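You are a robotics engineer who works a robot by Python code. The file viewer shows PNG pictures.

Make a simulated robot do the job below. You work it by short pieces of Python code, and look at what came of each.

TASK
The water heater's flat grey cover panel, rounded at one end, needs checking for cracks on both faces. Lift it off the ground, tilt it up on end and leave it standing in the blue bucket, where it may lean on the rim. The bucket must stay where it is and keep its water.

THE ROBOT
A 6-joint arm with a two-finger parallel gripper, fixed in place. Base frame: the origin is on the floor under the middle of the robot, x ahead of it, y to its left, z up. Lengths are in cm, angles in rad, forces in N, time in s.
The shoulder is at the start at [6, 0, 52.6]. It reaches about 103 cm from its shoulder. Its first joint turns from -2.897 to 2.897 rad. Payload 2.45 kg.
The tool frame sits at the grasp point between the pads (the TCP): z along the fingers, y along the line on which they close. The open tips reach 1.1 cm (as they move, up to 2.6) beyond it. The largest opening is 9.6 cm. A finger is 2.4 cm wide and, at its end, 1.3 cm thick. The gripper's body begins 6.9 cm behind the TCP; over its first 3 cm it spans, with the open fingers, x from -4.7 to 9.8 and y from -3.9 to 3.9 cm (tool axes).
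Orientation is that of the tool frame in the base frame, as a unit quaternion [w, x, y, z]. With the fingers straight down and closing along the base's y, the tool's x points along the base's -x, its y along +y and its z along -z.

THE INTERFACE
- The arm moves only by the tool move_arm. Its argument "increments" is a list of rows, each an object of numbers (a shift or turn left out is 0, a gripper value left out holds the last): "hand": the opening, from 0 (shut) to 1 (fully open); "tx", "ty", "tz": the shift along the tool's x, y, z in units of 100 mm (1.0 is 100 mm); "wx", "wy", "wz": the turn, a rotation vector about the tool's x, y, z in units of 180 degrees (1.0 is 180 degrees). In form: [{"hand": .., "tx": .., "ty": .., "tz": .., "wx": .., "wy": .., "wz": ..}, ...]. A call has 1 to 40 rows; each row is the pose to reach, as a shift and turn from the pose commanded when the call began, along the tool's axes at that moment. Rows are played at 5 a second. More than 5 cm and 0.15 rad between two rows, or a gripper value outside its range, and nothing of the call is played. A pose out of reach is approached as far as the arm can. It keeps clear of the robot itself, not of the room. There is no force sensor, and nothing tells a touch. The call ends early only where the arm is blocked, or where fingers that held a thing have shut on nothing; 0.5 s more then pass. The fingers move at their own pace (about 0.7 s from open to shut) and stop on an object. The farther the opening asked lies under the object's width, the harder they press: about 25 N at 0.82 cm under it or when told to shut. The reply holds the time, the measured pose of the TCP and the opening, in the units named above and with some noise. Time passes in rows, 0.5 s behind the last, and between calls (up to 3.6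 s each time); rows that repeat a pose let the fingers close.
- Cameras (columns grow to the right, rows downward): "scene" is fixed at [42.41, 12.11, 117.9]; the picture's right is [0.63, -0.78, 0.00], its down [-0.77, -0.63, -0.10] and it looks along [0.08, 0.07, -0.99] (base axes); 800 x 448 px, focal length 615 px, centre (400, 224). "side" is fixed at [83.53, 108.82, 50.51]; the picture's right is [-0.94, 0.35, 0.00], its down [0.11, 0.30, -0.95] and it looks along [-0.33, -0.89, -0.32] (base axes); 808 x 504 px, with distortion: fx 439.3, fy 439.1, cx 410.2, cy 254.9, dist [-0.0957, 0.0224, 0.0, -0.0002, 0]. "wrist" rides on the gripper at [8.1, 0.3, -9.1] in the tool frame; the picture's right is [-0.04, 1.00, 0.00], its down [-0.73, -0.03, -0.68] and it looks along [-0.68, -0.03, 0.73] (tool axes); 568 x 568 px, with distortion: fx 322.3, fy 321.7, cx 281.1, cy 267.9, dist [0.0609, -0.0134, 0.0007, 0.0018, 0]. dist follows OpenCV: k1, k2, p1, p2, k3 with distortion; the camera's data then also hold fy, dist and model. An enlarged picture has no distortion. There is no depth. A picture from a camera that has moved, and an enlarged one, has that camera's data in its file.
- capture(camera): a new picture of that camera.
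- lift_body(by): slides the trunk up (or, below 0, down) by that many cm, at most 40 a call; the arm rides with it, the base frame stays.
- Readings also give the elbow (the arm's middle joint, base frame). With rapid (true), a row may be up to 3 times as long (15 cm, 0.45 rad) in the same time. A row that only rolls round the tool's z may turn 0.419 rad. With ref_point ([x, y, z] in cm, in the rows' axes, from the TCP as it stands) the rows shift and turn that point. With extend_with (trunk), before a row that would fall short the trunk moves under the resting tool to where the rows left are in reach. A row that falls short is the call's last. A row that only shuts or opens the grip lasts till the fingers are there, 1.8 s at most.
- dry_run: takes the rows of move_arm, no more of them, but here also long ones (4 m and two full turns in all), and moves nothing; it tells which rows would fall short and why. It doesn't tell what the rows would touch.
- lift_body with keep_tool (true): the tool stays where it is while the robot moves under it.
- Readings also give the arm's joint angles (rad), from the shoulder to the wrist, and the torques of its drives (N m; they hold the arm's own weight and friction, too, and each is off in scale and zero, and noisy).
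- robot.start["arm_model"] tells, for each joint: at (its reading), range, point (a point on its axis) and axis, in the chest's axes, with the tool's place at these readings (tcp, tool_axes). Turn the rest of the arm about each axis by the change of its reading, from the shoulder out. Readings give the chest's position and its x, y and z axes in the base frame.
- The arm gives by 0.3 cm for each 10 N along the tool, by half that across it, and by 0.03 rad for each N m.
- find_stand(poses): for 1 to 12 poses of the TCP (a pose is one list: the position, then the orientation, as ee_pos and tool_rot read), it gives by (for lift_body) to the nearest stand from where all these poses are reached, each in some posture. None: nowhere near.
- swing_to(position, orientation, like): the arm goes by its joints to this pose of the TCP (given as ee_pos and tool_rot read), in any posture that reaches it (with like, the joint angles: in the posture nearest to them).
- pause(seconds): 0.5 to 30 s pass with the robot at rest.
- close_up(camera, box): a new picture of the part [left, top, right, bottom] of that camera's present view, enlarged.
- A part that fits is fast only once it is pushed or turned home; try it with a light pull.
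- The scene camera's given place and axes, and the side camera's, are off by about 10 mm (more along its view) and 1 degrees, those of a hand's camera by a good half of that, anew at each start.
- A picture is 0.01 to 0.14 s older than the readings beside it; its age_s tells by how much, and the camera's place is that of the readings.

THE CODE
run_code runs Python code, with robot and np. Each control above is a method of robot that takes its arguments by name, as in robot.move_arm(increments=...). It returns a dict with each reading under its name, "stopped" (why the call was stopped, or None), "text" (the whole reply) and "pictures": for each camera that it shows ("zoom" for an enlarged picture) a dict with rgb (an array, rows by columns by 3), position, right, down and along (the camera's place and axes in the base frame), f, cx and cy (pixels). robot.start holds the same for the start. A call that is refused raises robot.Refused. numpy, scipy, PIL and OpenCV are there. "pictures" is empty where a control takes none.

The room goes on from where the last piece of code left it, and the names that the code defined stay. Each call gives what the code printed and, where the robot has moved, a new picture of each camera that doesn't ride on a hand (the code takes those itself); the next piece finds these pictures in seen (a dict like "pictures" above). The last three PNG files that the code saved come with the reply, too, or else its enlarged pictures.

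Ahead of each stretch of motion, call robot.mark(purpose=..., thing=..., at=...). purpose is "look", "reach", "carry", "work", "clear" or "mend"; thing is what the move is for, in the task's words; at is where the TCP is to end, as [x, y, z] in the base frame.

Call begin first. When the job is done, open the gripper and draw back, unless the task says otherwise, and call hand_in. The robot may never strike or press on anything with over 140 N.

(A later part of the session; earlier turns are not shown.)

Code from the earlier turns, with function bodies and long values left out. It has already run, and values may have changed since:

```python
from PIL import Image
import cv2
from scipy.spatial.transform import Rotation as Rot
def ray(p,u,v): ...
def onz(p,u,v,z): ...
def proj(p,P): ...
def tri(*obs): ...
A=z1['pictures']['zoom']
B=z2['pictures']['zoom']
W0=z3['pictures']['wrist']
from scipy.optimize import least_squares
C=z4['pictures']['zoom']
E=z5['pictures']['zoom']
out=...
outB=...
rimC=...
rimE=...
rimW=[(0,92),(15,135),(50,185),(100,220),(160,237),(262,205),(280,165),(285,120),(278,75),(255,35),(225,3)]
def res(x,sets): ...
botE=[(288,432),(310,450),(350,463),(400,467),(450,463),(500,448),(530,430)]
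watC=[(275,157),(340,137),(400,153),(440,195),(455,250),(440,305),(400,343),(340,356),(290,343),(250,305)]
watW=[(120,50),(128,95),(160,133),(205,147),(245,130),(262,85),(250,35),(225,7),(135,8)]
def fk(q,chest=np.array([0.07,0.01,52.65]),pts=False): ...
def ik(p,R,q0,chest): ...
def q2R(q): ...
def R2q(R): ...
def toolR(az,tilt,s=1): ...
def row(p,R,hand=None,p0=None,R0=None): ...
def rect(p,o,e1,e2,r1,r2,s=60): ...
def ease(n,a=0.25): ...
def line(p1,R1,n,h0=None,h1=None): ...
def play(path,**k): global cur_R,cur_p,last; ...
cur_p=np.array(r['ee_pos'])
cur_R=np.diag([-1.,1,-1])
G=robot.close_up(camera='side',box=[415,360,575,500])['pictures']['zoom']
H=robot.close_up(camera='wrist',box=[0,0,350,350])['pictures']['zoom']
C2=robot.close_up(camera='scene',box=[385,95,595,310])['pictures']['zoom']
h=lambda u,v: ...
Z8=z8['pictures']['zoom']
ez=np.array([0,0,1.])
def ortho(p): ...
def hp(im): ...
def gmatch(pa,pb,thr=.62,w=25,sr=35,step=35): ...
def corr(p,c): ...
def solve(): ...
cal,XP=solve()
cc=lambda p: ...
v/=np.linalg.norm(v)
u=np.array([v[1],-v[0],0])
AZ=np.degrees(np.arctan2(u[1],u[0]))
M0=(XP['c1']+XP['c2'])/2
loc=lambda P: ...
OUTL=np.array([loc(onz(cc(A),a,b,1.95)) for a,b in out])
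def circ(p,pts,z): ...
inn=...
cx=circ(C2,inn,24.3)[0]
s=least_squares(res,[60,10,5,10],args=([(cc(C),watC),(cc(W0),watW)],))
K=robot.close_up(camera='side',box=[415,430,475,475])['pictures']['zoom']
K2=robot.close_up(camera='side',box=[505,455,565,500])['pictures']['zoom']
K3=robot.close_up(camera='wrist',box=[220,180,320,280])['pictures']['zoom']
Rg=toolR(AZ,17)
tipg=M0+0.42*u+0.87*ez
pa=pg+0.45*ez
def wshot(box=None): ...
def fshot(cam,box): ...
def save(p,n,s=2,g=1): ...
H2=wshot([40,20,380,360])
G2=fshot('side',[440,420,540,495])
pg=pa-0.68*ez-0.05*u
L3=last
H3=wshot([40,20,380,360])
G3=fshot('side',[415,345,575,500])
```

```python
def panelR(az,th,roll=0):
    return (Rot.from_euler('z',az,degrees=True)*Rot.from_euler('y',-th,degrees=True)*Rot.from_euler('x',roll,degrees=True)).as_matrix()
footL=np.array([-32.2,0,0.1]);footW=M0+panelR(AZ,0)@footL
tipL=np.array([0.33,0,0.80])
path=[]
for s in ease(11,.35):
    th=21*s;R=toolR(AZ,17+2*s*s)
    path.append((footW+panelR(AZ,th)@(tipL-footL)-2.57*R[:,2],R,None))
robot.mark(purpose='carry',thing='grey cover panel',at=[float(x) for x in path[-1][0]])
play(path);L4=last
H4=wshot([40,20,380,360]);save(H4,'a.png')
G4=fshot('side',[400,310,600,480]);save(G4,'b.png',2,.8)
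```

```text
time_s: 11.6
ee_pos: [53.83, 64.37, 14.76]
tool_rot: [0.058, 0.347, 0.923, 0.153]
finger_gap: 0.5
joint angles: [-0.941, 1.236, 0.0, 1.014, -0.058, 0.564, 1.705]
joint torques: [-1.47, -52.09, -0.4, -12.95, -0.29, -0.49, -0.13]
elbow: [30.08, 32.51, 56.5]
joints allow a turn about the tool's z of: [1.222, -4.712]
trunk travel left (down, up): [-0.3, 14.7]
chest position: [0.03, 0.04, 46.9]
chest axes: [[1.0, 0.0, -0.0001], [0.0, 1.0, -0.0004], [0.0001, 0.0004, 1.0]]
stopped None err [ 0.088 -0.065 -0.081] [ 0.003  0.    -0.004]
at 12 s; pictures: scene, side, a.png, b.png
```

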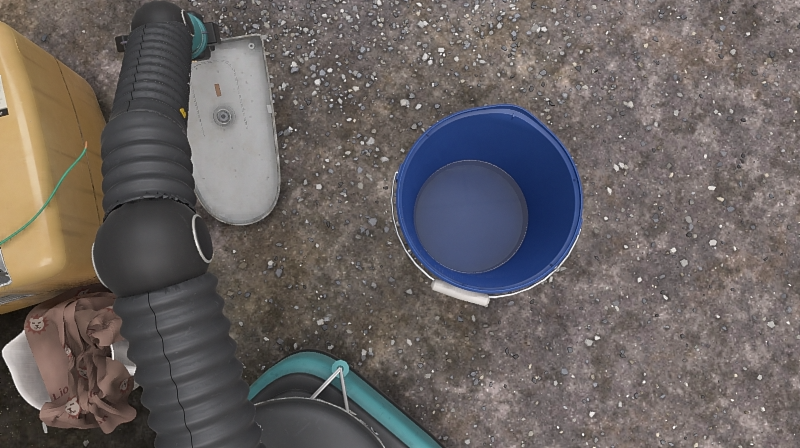

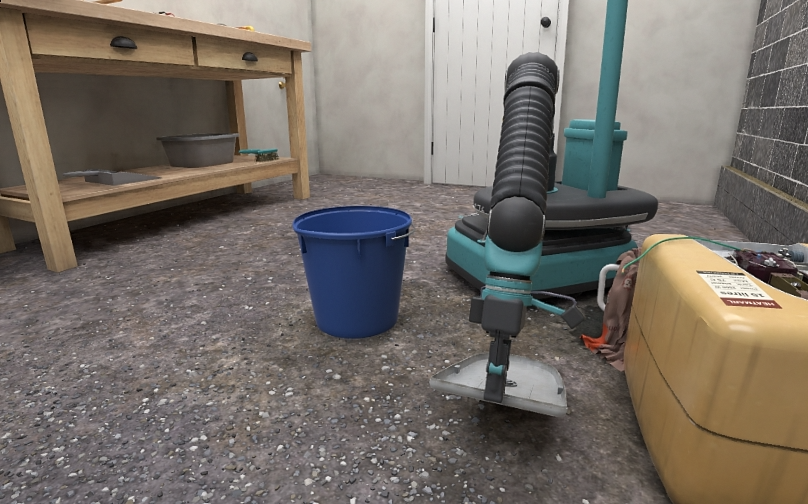

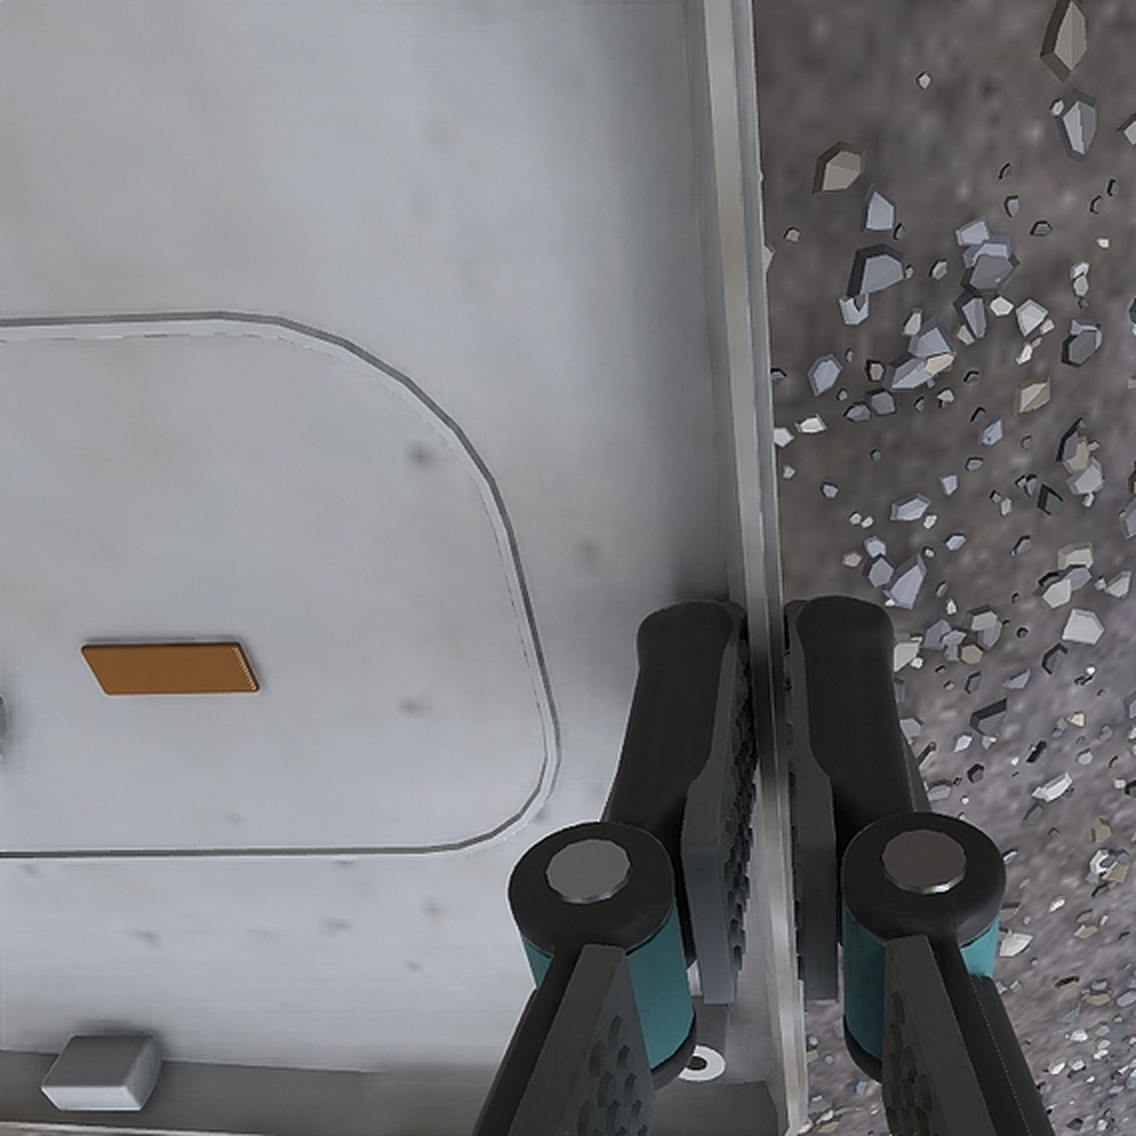

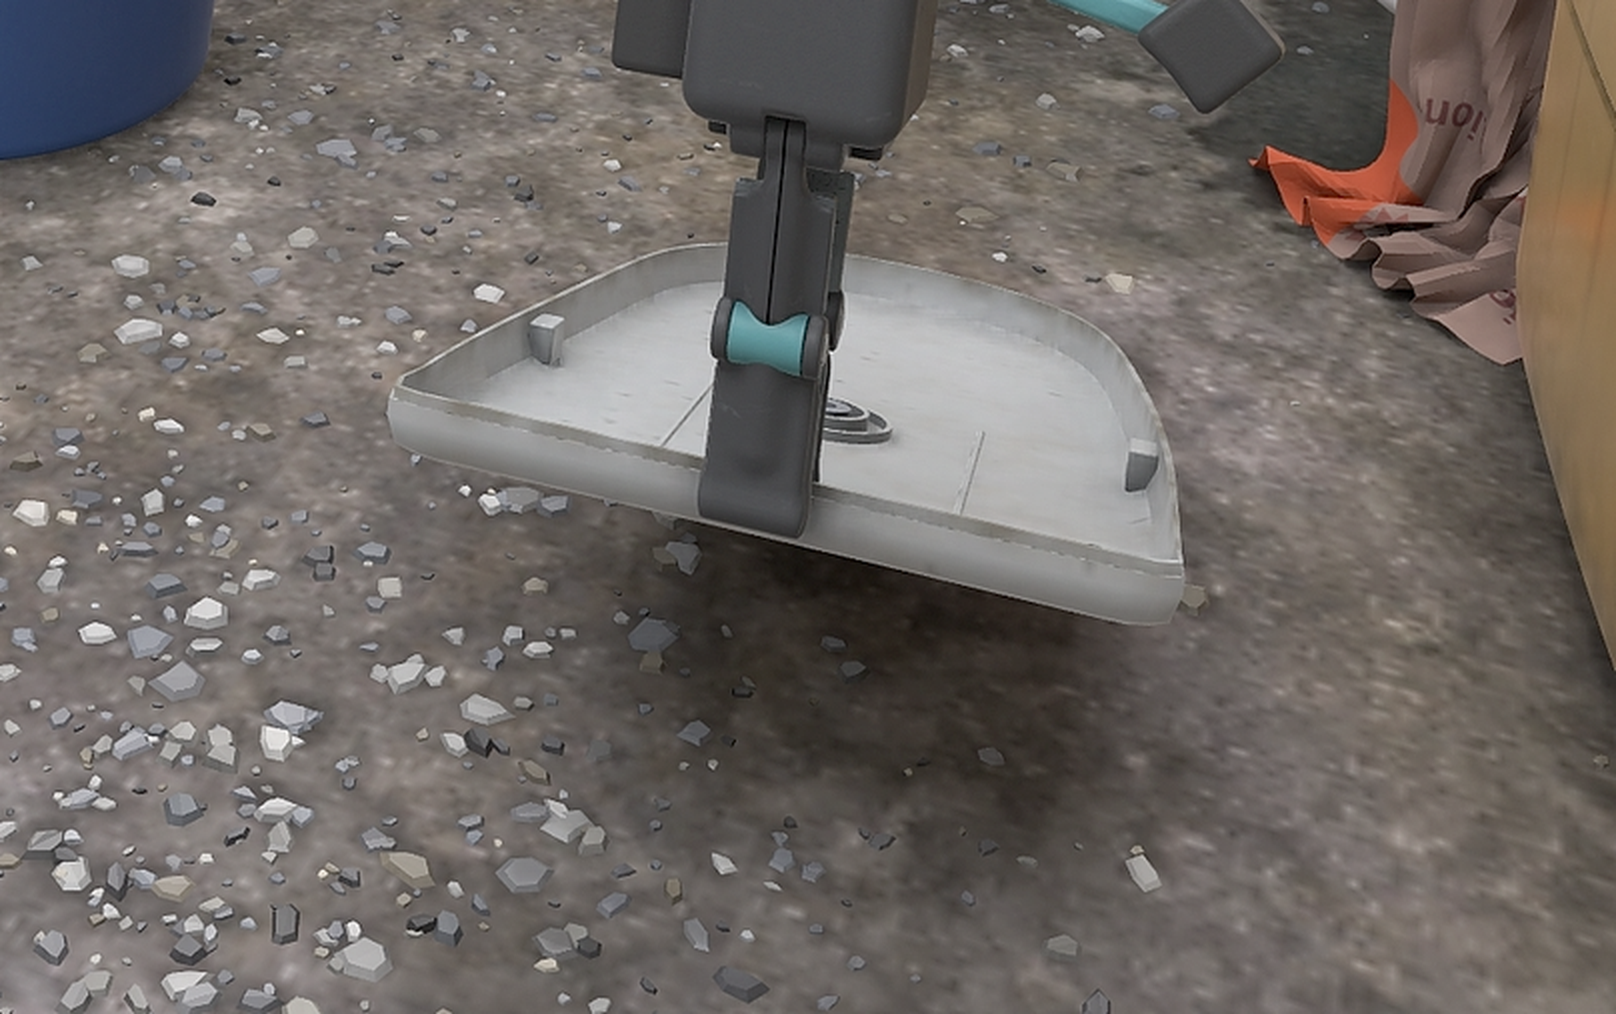

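```python
ML={n:loc(P) for n,P in XP.items()}
ML['clip1']=loc(tri((cc(H),*h(366,906)),(cc(G),*h(513,309)),(cc(A),495,174))[0]);ML['clip2']=ML['clip1']*[1,-1,1]
def pose(obs,R0,t0):
    obs=[(n,cc(p),a,b) for n,p,a,b in obs]
    def f(x):
        R=Rot.from_rotvec(x[3:]).as_matrix()@R0;r=[]
        for n,p,a,b in obs:
            o,d=ray(p,a,b);X=R@ML[n]+x[:3]-o;r+=list((X-d*(X@d))/(.04 if p['k']==2 else .15))
        return np.array(r)
    s=least_squares(f,np.r_[t0,0,0,0]);R=Rot.from_rotvec(s.x[3:]).as_matrix()@R0;t=s.x[:3]
    tp=np.array(last['ee_pos']);tR=q2R(last['tool_rot'])
    rel=Rot.from_matrix((tR@TP2).T@R).as_euler('ZYX',degrees=True)*[1,-1,1]
    print('fit',round(np.abs(s.fun).max(),1),'az,tilt,roll',Rot.from_matrix(R).as_euler('ZYX',degrees=True)*[1,-1,1],'rel',rel,'tip in panel',R.T@(tp+2.57*tR[:,2]-t),'foot',R@footL+t)
    return R,t
TP2=toolR(0,0).T@panelR(0,0)
Rp,tp_=pose([('s1',H4,*h(421,455)),('s2',H4,*h(411,706)),('s3',H4,*h(588,549)),('orange',H4,*h(172,668)),('boss1',H4,*h(698,1063)),('clip1',H4,*h(96,1090)),('c1',G4,*h(394,381)),('c2',G4,*h(1180,562)),('clip1',G4,*h(546,320)),('clip2',G4,*h(1143,446))],panelR(AZ,21),M0+12*ez)
print(footW)
rr=[robot.capture(camera='wrist') for i in range(3)];print([r.get('joint torques') for r in rr],rr[0]['text'])
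```

```text
fit 2.1 az,tilt,roll [49.632 21.72  -0.203] rel [0.77  2.879 0.119] tip in panel [ 0.292 -0.243  0.84 ] foot [34.822 42.359 -0.385]
[34.36  42.486  0.1  ]
[None, None, None] taken
at 12 s; pictures: none, as the robot has not moved
```

```python
footT=cur_R.T@(Rp@footL+tp_-cur_p);f0=cur_p+cur_R@footT
def inplane(f,th):
    az=50
    for i in range(30):
        R=toolR(az,th);p=f-R@footT;w=p-22.16*R[:,2];az2=np.degrees(np.arctan2(w[1]-.02,w[0]-6.03));az+=(az2-az)*.9
    return az
az1=inplane(f0,38);print(footT,az1)
path=[];q=last['joint angles'];ch=np.array(last['chest position'])
sm=lambda x:(lambda y:y*y*(3-2*y))(np.clip(x,0,1))
for s in ease(15,.3):
    th=19+28*s;R=toolR(AZ+(az1-AZ)*np.sin(min(1,s/.55)*np.pi/2),th)
    f=f0+ez*3.5*np.clip((s-.6)/.4,0,1)**1.5
    path.append((f-R@footT,R,None));q,e=ik(path[-1][0],R,q,ch);print(path[-1][0],q)
robot.mark(purpose='carry',thing='grey cover panel',at=[float(x) for x in path[-1][0]])
play(path);L5=last
H5=wshot([40,20,380,360]);save(H5,'a.png')
G5=fshot('side',[400,250,620,420]);save(G5,'b.png',2,.8)
```

```text
[ -0.43  -32.444   4.932] 56.264261972496385
[53.57  64.455 15.022] [-0.943  1.227  0.     1.03  -0.058  0.549  1.706]
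[53.155 64.496 15.458] [-0.948  1.207  0.     1.065 -0.058  0.519  1.7  ]
[52.39  64.534 16.253] [-0.955  1.172  0.     1.127 -0.058  0.464  1.686]
[51.341 64.488 17.352] [-0.964  1.125  0.     1.209 -0.054  0.388  1.666]
[50.24 64.28 18.56] [-0.972  1.075  0.     1.298 -0.045  0.305  1.641]
[49.267 63.891 19.736] [-0.978  1.028  0.     1.382 -0.032  0.223  1.614]
[48.453 63.322 20.873] [-0.981  0.984  0.     1.462 -0.014  0.142  1.588]
[47.809 62.58  21.967] [-0.982  0.942  0.     1.538  0.001  0.063  1.569]
[47.241 61.731 23.117] [-0.982  0.902  0.     1.612 -0.006 -0.015  1.577]
[46.649 60.843 24.658] [-0.982  0.856  0.     1.684 -0.001 -0.086  1.572]
[46.035 59.925 26.392] [-0.982  0.807  0.     1.754 -0.001 -0.152  1.571]
[45.474 59.084 28.038] [-0.982  0.763  0.     1.814 -0.001 -0.207  1.571]
[45.066 58.474 29.254] [-0.982  0.731  0.     1.855 -0.001 -0.243  1.571]
[44.843 58.139 29.926] [-0.982  0.713  0.     1.877 -0.001 -0.263  1.571]
[44.75  57.999 30.207] [-0.982  0.706  0.     1.886 -0.001 -0.271  1.571]
time_s: 15.1
ee_pos: [44.79, 57.99, 30.11]
tool_rot: [0.116, 0.266, 0.878, 0.381]
finger_gap: 0.0
joint angles: [-0.981, 0.705, 0.0, 1.885, -0.002, -0.269, 1.571]
joint torques: [-1.23, -39.27, -0.51, -10.42, -0.1, -1.42, -0.16]
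elbow: [22.8, 25.09, 75.8]
joints allow a turn about the tool's z of: [1.396, -4.538]
trunk travel left (down, up): [-0.3, 14.7]
chest position: [0.03, 0.04, 46.91]
chest axes: [[1.0, 0.0, -0.0001], [0.0, 1.0, -0.0004], [0.0001, 0.0004, 1.0]]
stopped in row 15: the held thing left the tool; the commanded pose is now the measured one
stopped stopped in row 15: the held thing left the tool; the commanded pose is now the measured one err [ 0.04  -0.009 -0.097] [ 0.001 -0.001 -0.001]
at 15 s; pictures: scene, side, a.png, b.png
```

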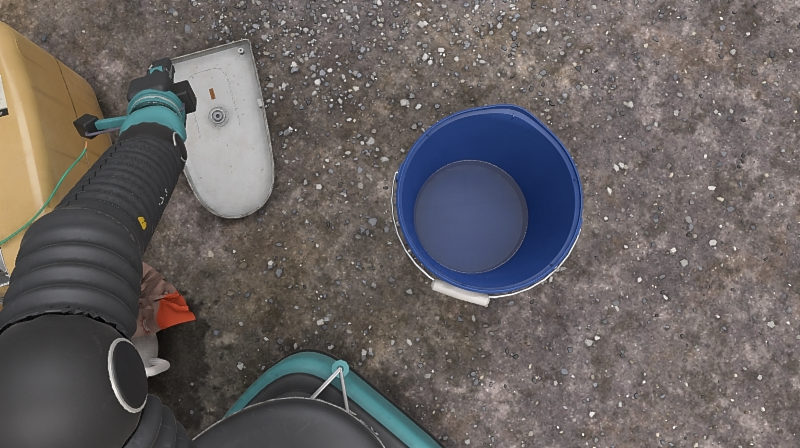

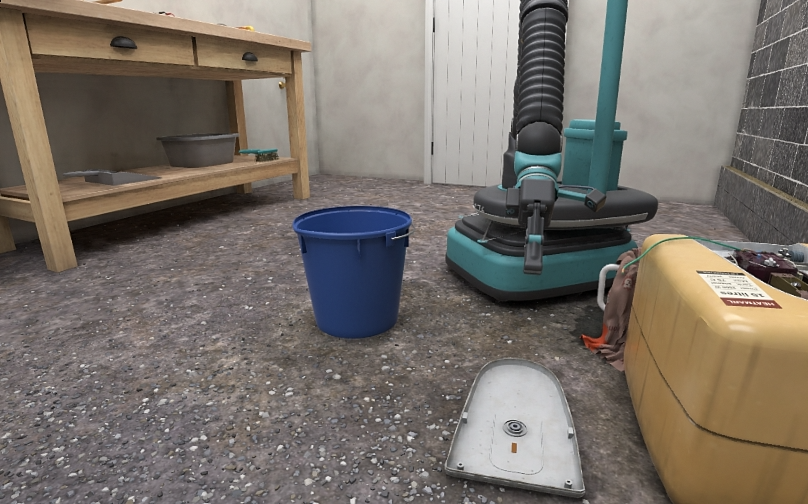

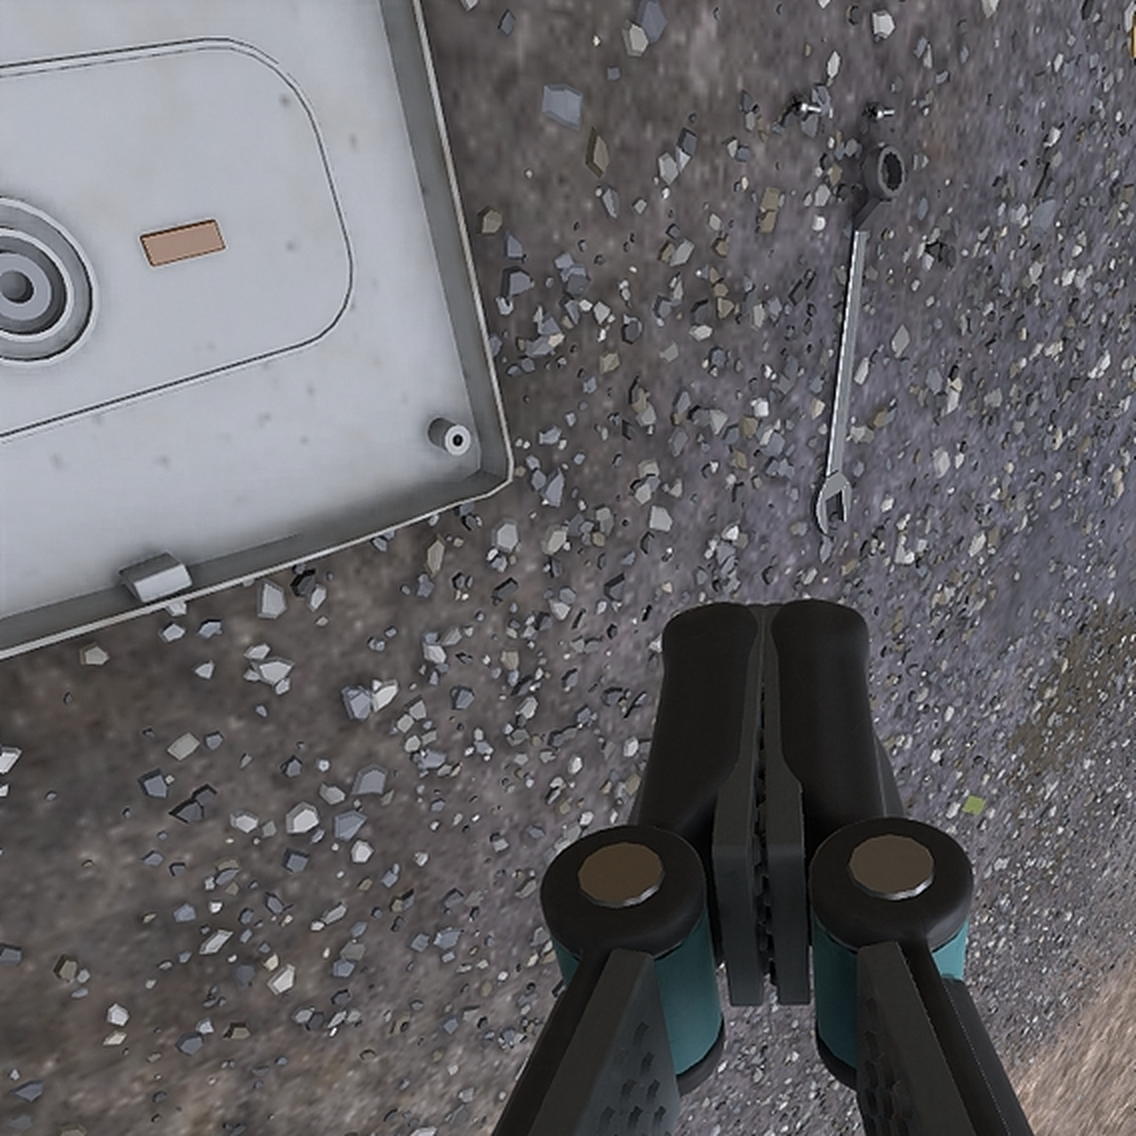

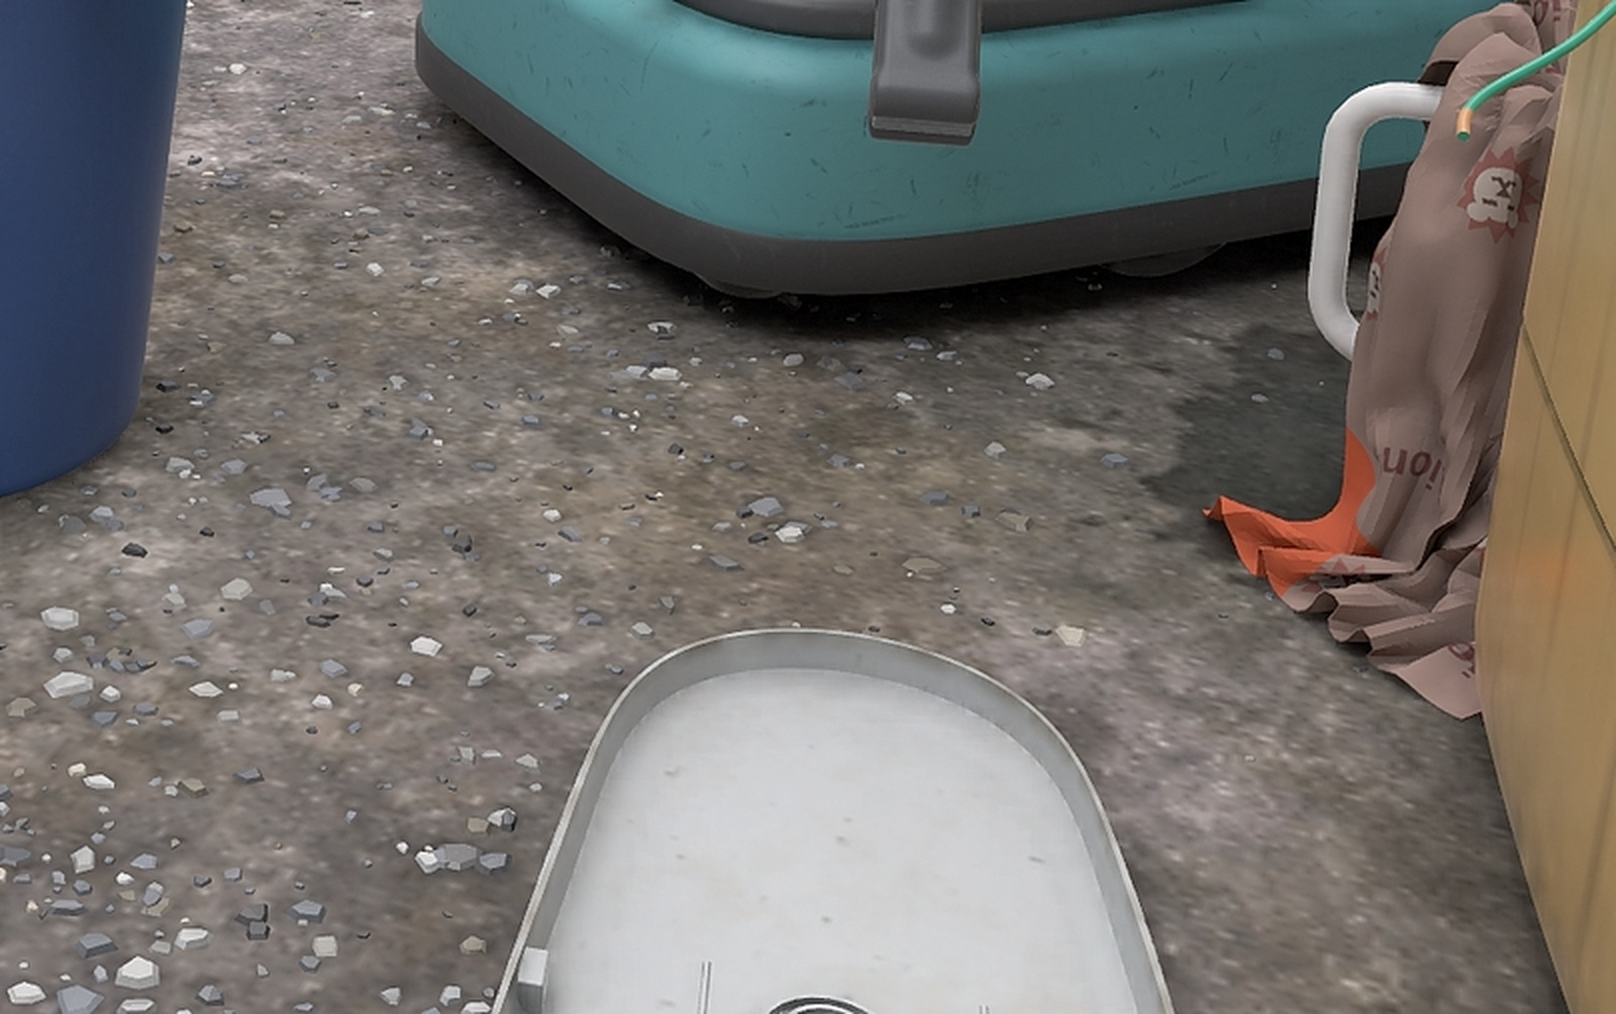

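```python
cur_p=np.array(last['ee_pos']);cur_R=q2R(last['tool_rot'])
A6=fshot('scene',[130,25,330,235]);save(A6,'a.png')
G6=fshot('side',[425,345,605,504]);save(G6,'b.png')
ims=[]
for p in (H3,H4):
    ims.append(cv2.resize(np.clip(255*(p['rgb'][230:430,310:460]/255.)**.7,0,255).astype(np.uint8),None,fx=5,fy=5,interpolation=cv2.INTER_CUBIC))
Image.fromarray(np.hstack(ims)).save('c.png')
```

```text
at 15 s; pictures: a.png, b.png, c.png
```

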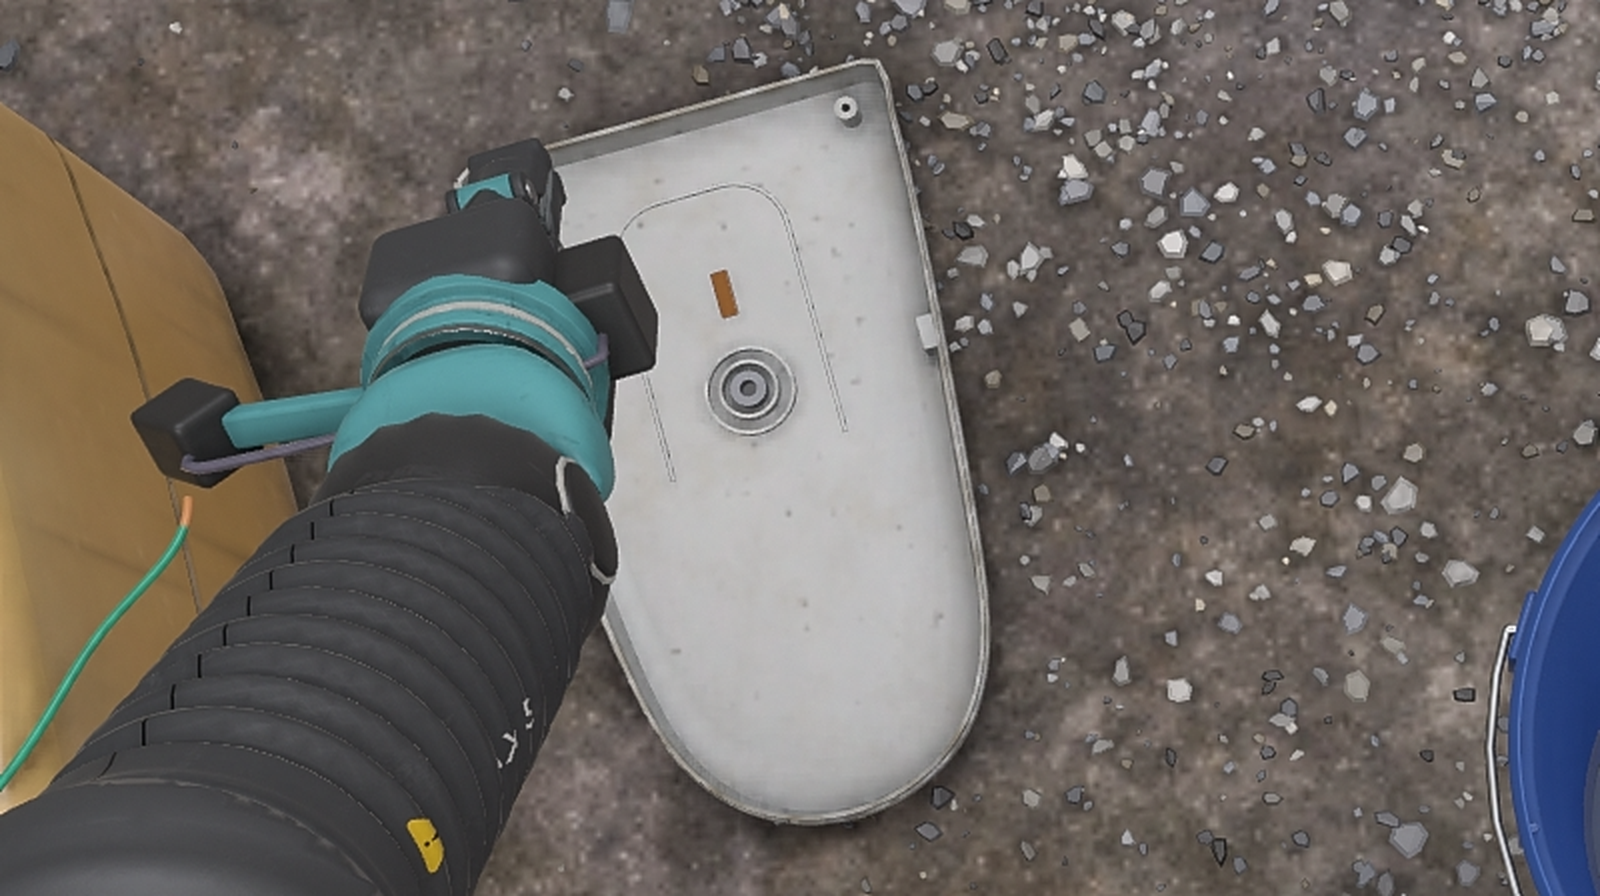

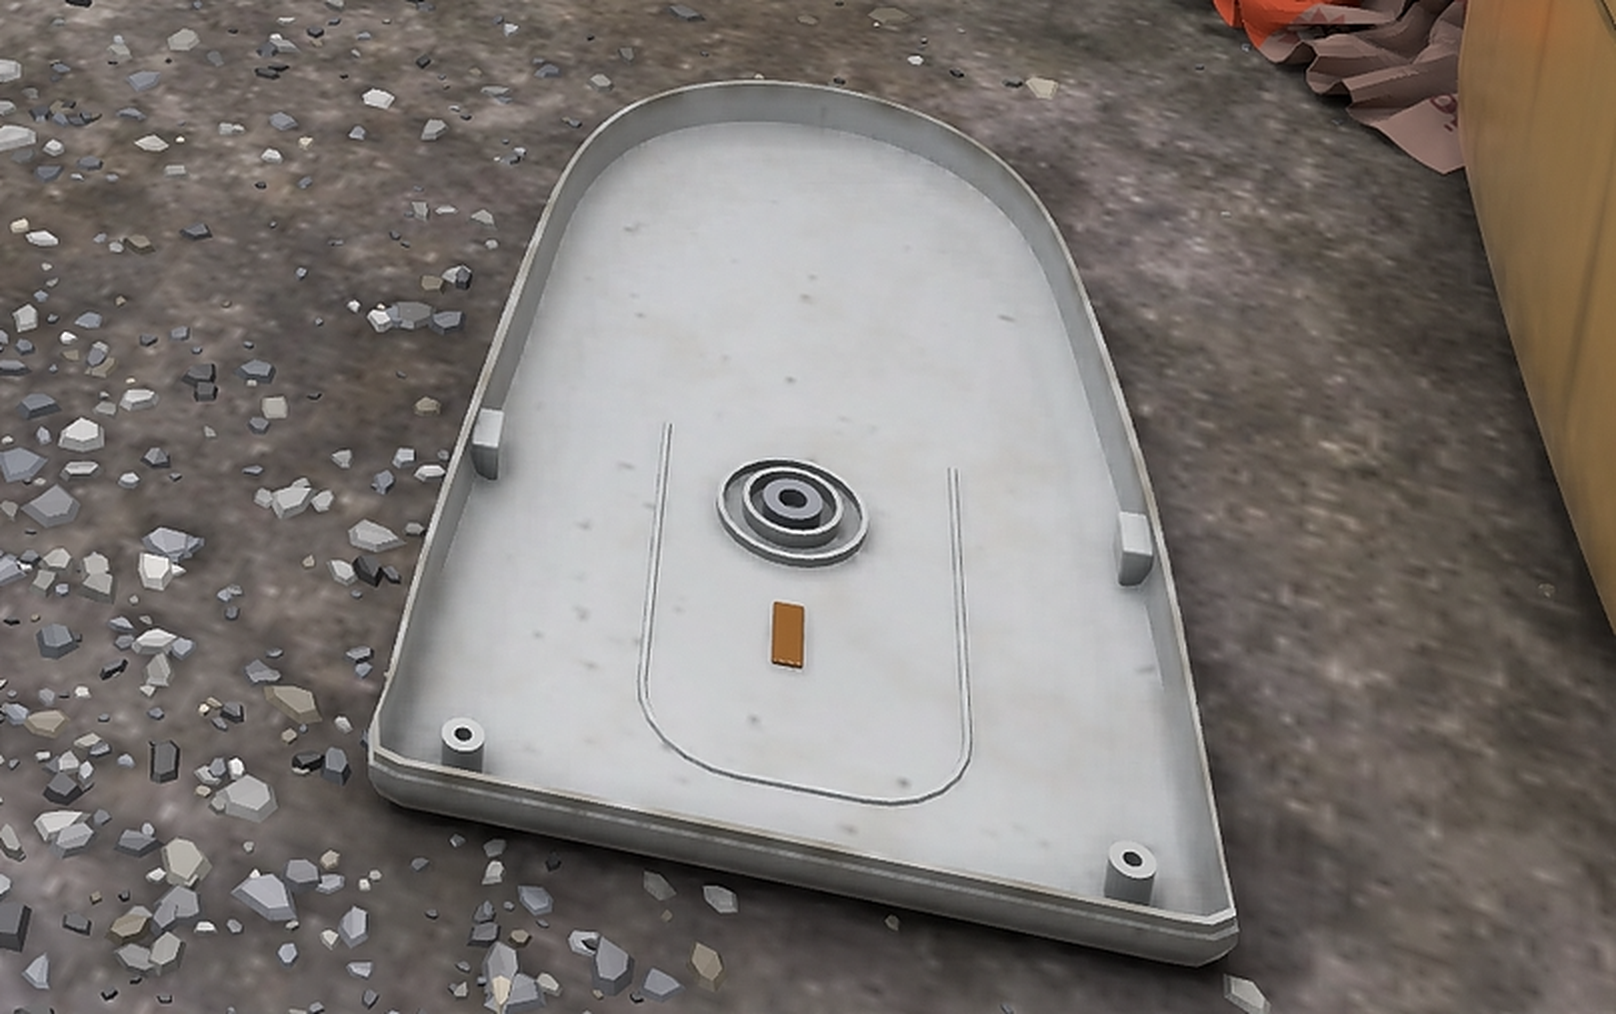

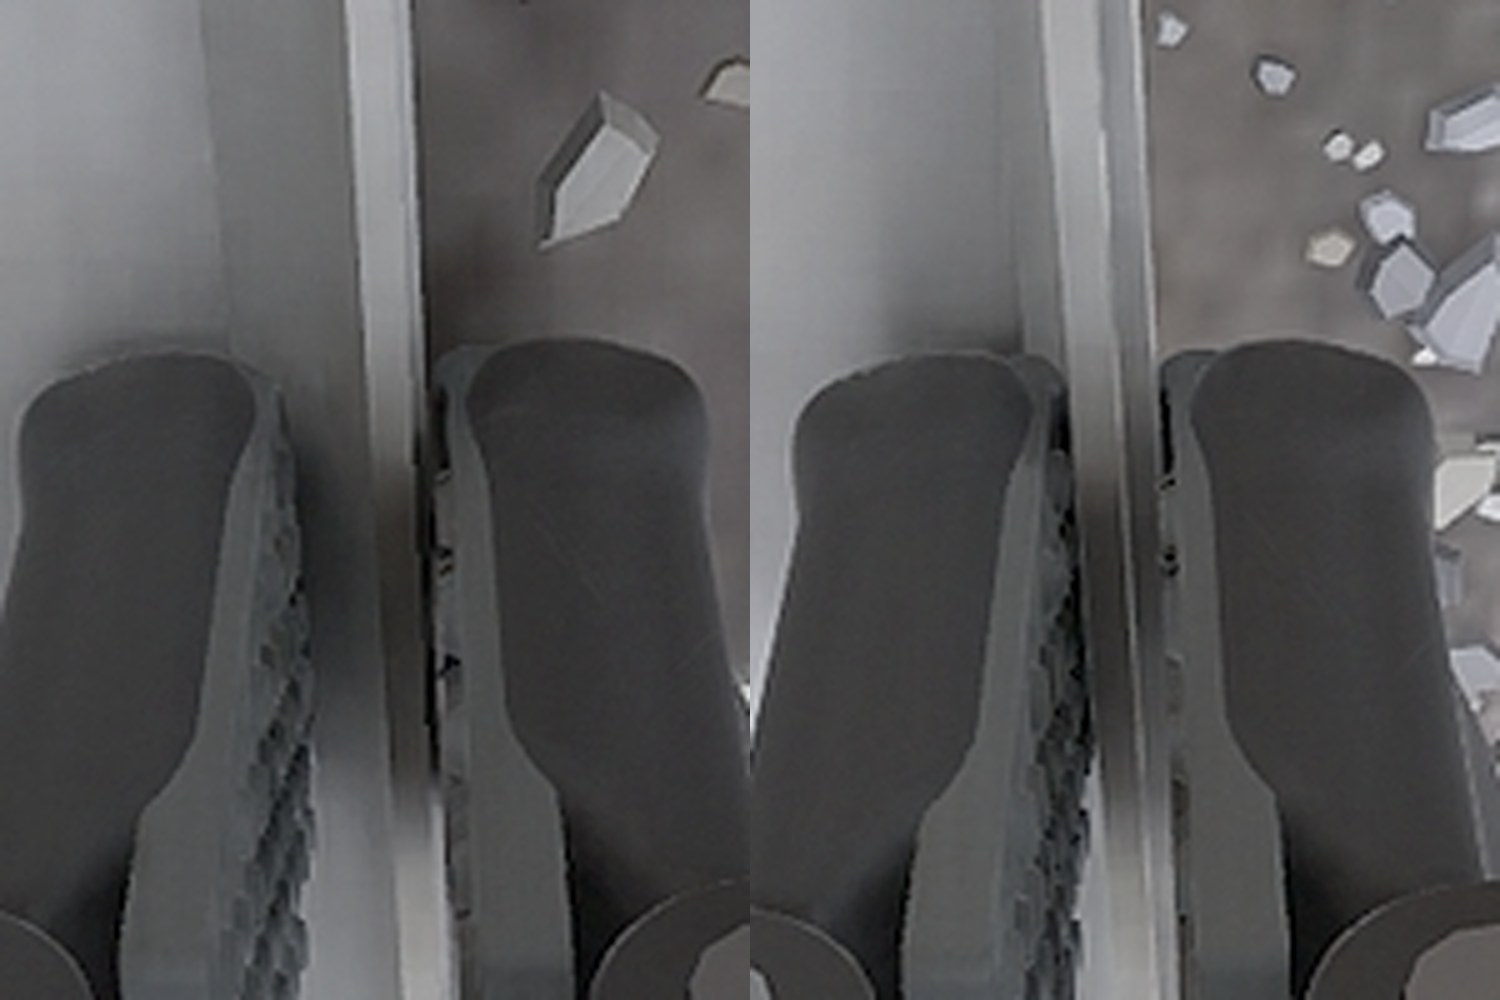

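```python
Rp,tp_=pose([('s1',H5,*h(285,101)),('s2',H5,*h(291,246)),('s3',H5,*h(353,142)),('orange',H5,*h(182,243)),('boss1',H5,*h(457,439)),('ctr',H5,*h(14,285)),('c1',H5,*h(511,481)),
 ('boss1',G6,*h(463,734)),('boss2',G6,*h(1132,858)),('ctr',G6,*h(792,498)),('orange',G6,*h(788,633)),('boss1',A6,*h(845,107)),('ctr',A6,*h(748,388)),('orange',A6,*h(724,294))],panelR(56,0),M0)
AZ2=np.degrees(np.arctan2(Rp[1,0],Rp[0,0]));M2=tp_.copy();print(M2);M2[2]=0;u2=panelR(AZ2,0)[:,0]
foot2=M2+panelR(AZ2,0)@footL;print(foot2,inplane(foot2,38))
for t in (17,18,19,20,21,22,23):
    R=toolR(AZ2,t);p=M2+.4*u2+.8*ez-2.57*R[:,2];q,e=ik(p,R,L3['joint angles'],ch)
    print(t,q,round(e,2),robot.dry_run(increments=[row(p,R)])['text'][:100])
q=last['joint angles']
for t,th in ((70,70),(75,75),(80,80),(75,85),(85,85),(80,90),(90,90)):
    R=toolR(56,t);p=foot2+panelR(56,th)@(tipL-footL)-2.57*R[:,2];q,e=ik(p,R,q,ch)
    print(t,th,q,fk(q,ch,True)[2][5],robot.dry_run(increments=[row(p,R)])['text'][:150])
print('wire',tri((cc(A6),*h(187,499)),(cc(G5),*h(1463,136))))
```

```text
fit 1.2 az,tilt,roll [56.342  1.07   0.399] rel [  0.109 -45.863   0.536] tip in panel [-12.449   0.483  28.427] foot [35.42  43.395 -0.339]
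[53.264 70.194  0.162]
[35.418 43.392  0.1  ] 56.34992491471123
17 [-0.978  1.757  0.     0.2    0.002  0.88   1.564] 0.46 would fall short: row 1 (row 1: the arm is stretched; short by 0.5 cm and 0.0 rad; no clear posture 
18 [-0.978  1.759  0.     0.2    0.002  0.865  1.564] 0.16 every row is in reach
19 [-0.978  1.7    0.     0.33   0.003  0.781  1.564] 0.0 every row is in reach
20 [-0.978  1.656  0.     0.427  0.003  0.709  1.563] 0.0 every row is in reach
21 [-0.978  1.628  0.     0.493  0.003  0.654  1.563] 0.0 every row is in reach
22 [-0.978  1.606  0.     0.546  0.004  0.606  1.562] 0.0 every row is in reach
23 [-0.978  1.588  0.     0.591  0.004  0.561  1.562] 0.0 every row is in reach
70 70 [-0.974  0.685  0.     2.293 -0.003 -1.058  1.571] [28.276 32.807 39.369] every row is in reach
75 75 [-0.974  0.699  0.     2.38  -0.003 -1.246  1.571] [26.389 30.01  38.107] every row is in reach
80 80 [-0.974  0.735  0.     2.456 -0.004 -1.445  1.571] [24.571 27.314 36.555] every row is in reach
75 85 [-0.974  0.653  0.     2.536 -0.004 -1.357  1.571] [23.255 25.362 38.971] every row is in reach
85 85 [-0.974  0.793  0.     2.519 -0.004 -1.654  1.57 ] [22.836 24.741 34.726] every row is in reach
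80 90 [-0.973  0.725  0.     2.605 -0.004 -1.585  1.57 ] [21.407 22.622 36.928] would fall short: row 1 (row 1: joint 3 at its end (1 is at the shoulder); short by 1.9 cm and 0.052 rad; the last pose is in reach with the trunk mov
90 90 [-0.973  0.875  0.     2.567 -0.005 -1.872  1.57 ] [21.196 22.31  32.634] would fall short: row 1 (row 1: joint 3 at its end (1 is at the shoulder); short by 0.4 cm and 0.017 rad; the last pose is in reach with the trunk mov
wire (array([30.115, 61.453, 26.854]), [0.01, 0.01])
at 15 s; pictures: scene, side
```

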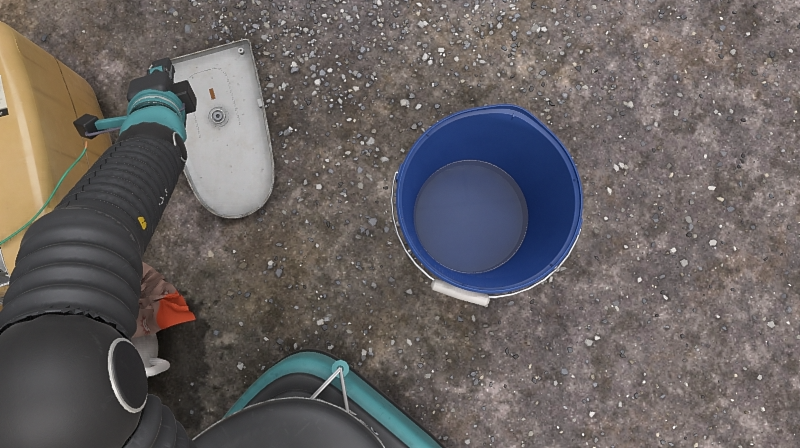

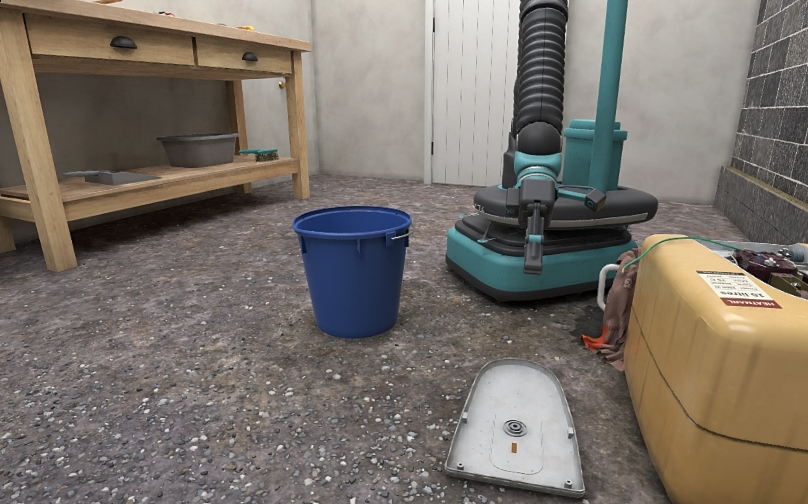

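```python
AZ2=56.3;u2=panelR(AZ2,0)[:,0]
def tp(du,z,t):
    R=toolR(AZ2,t);return M2+du*u2+z*ez-2.57*R[:,2],R
pa,Ra=tp(0.42,1.40,20)
path=[];n=15;ctrl=pa-7*toolR(AZ2,10)[:,2]
for s in ease(n,.35):
    p=(1-s)**2*cur_p+2*s*(1-s)*ctrl+s*s*pa
    path.append((p,toolR(AZ2,47-27*(1-(1-s)**2)),0.2))
for s in ease(9,.35):
    t=20-15.5*s;p,R=tp(0.42-6.6*s,0.62+2.0*np.sin(np.radians(t)),t);path.append((p,R,0.145))
q=last['joint angles']
for p,R,_ in path:
    q,e=ik(p,R,q,ch);print(p,q,round(e,2))
robot.mark(purpose='mend',thing='grey cover panel',at=[float(x) for x in path[-1][0]])
play(path);L7=last
H7=wshot([40,20,380,360]);save(H7,'a.png')
G7=fshot('side',[425,330,605,490]);save(G7,'b.png',2,.8)
```

```text
[44.98  58.262 29.622] [-0.981  0.721  0.     1.868 -0.005 -0.256  1.575] 0.0
[45.385 58.842 28.572] [-0.981  0.75   0.     1.83  -0.007 -0.221  1.576] 0.0
[46.102 59.87  26.694] [-0.98   0.802  0.     1.759 -0.011 -0.157  1.579] 0.0
[47.094 61.293 24.044] [-0.98   0.877  0.     1.653 -0.028 -0.066  1.597] 0.0
[48.215 62.901 20.962] [-0.979  0.968  0.     1.521  0.045  0.044  1.523] 0.0
[49.274 64.421 17.931] [-0.979  1.062  0.     1.38   0.013  0.154  1.555] 0.0
[50.204 65.757 15.136] [-0.979  1.155  0.     1.238  0.008  0.259  1.56 ] 0.0
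[51.003 66.907 12.577] [-0.978  1.245  0.     1.095  0.005  0.356  1.562] 0.0
[51.673 67.871 10.256] [-0.978  1.334  0.     0.952  0.004  0.447  1.563] 0.0
[52.212 68.649  8.173] [-0.978  1.421  0.     0.811  0.003  0.53   1.563] 0.0
[52.601 69.214  6.422] [-0.978  1.501  0.     0.679  0.003  0.6    1.564] 0.0
[52.831 69.55   5.162] [-0.978  1.563  0.     0.575  0.003  0.65   1.564] 0.0
[52.944 69.716  4.386] [-0.978  1.604  0.     0.508  0.003  0.68   1.564] 0.0
[52.991 69.785  3.99 ] [-0.978  1.625  0.     0.474  0.002  0.694  1.564] 0.0
[53.009 69.812  3.815] [-0.978  1.634  0.     0.458  0.002  0.7    1.564] 0.0
[52.915 69.671  3.711] [-0.978  1.635  0.     0.457  0.002  0.708  1.564] 0.0
[52.636 69.254  3.687] [-0.978  1.628  0.     0.469  0.002  0.726  1.565] 0.0
[52.162 68.542  3.642] [-0.978  1.618  0.     0.485  0.002  0.76   1.565] 0.0
[51.629 67.743  3.586] [-0.978  1.61   0.     0.497  0.001  0.799  1.565] 0.0
[51.096 66.944  3.524] [-0.978  1.604  0.     0.505  0.001  0.841  1.565] 0.0
[50.564 66.146  3.457] [-0.978  1.601  0.     0.51   0.001  0.883  1.565] 0.0
[50.092 65.438  3.392] [-0.978  1.6    0.     0.511  0.001  0.922  1.566] 0.0
[49.816 65.025  3.353] [-0.978  1.6    0.     0.511  0.     0.945  1.566] 0.0
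[49.723 64.885  3.339] [-0.978  1.6    0.     0.51   0.     0.953  1.566] 0.0
time_s: 20.5
ee_pos: [49.74, 64.76, 3.39]
tool_rot: [0.012, 0.291, 0.956, 0.039]
finger_gap: 1.38
joint angles: [-0.977, 1.588, 0.0, 0.531, 0.002, 0.942, 1.567]
joint torques: [-1.06, -52.45, -0.59, -12.8, -0.16, -0.07, -0.17]
elbow: [29.07, 34.47, 42.13]
joints allow a turn about the tool's z of: [1.396, -4.538]
trunk travel left (down, up): [-0.3, 14.7]
chest position: [0.03, 0.04, 46.9]
chest axes: [[1.0, 0.0, -0.0001], [0.0, 1.0, -0.0004], [0.0001, 0.0004, 1.0]]
stopped None err [ 0.017 -0.125  0.051] [-0.003 -0.     0.003]
at 21 s; pictures: scene, side, a.png, b.png
```

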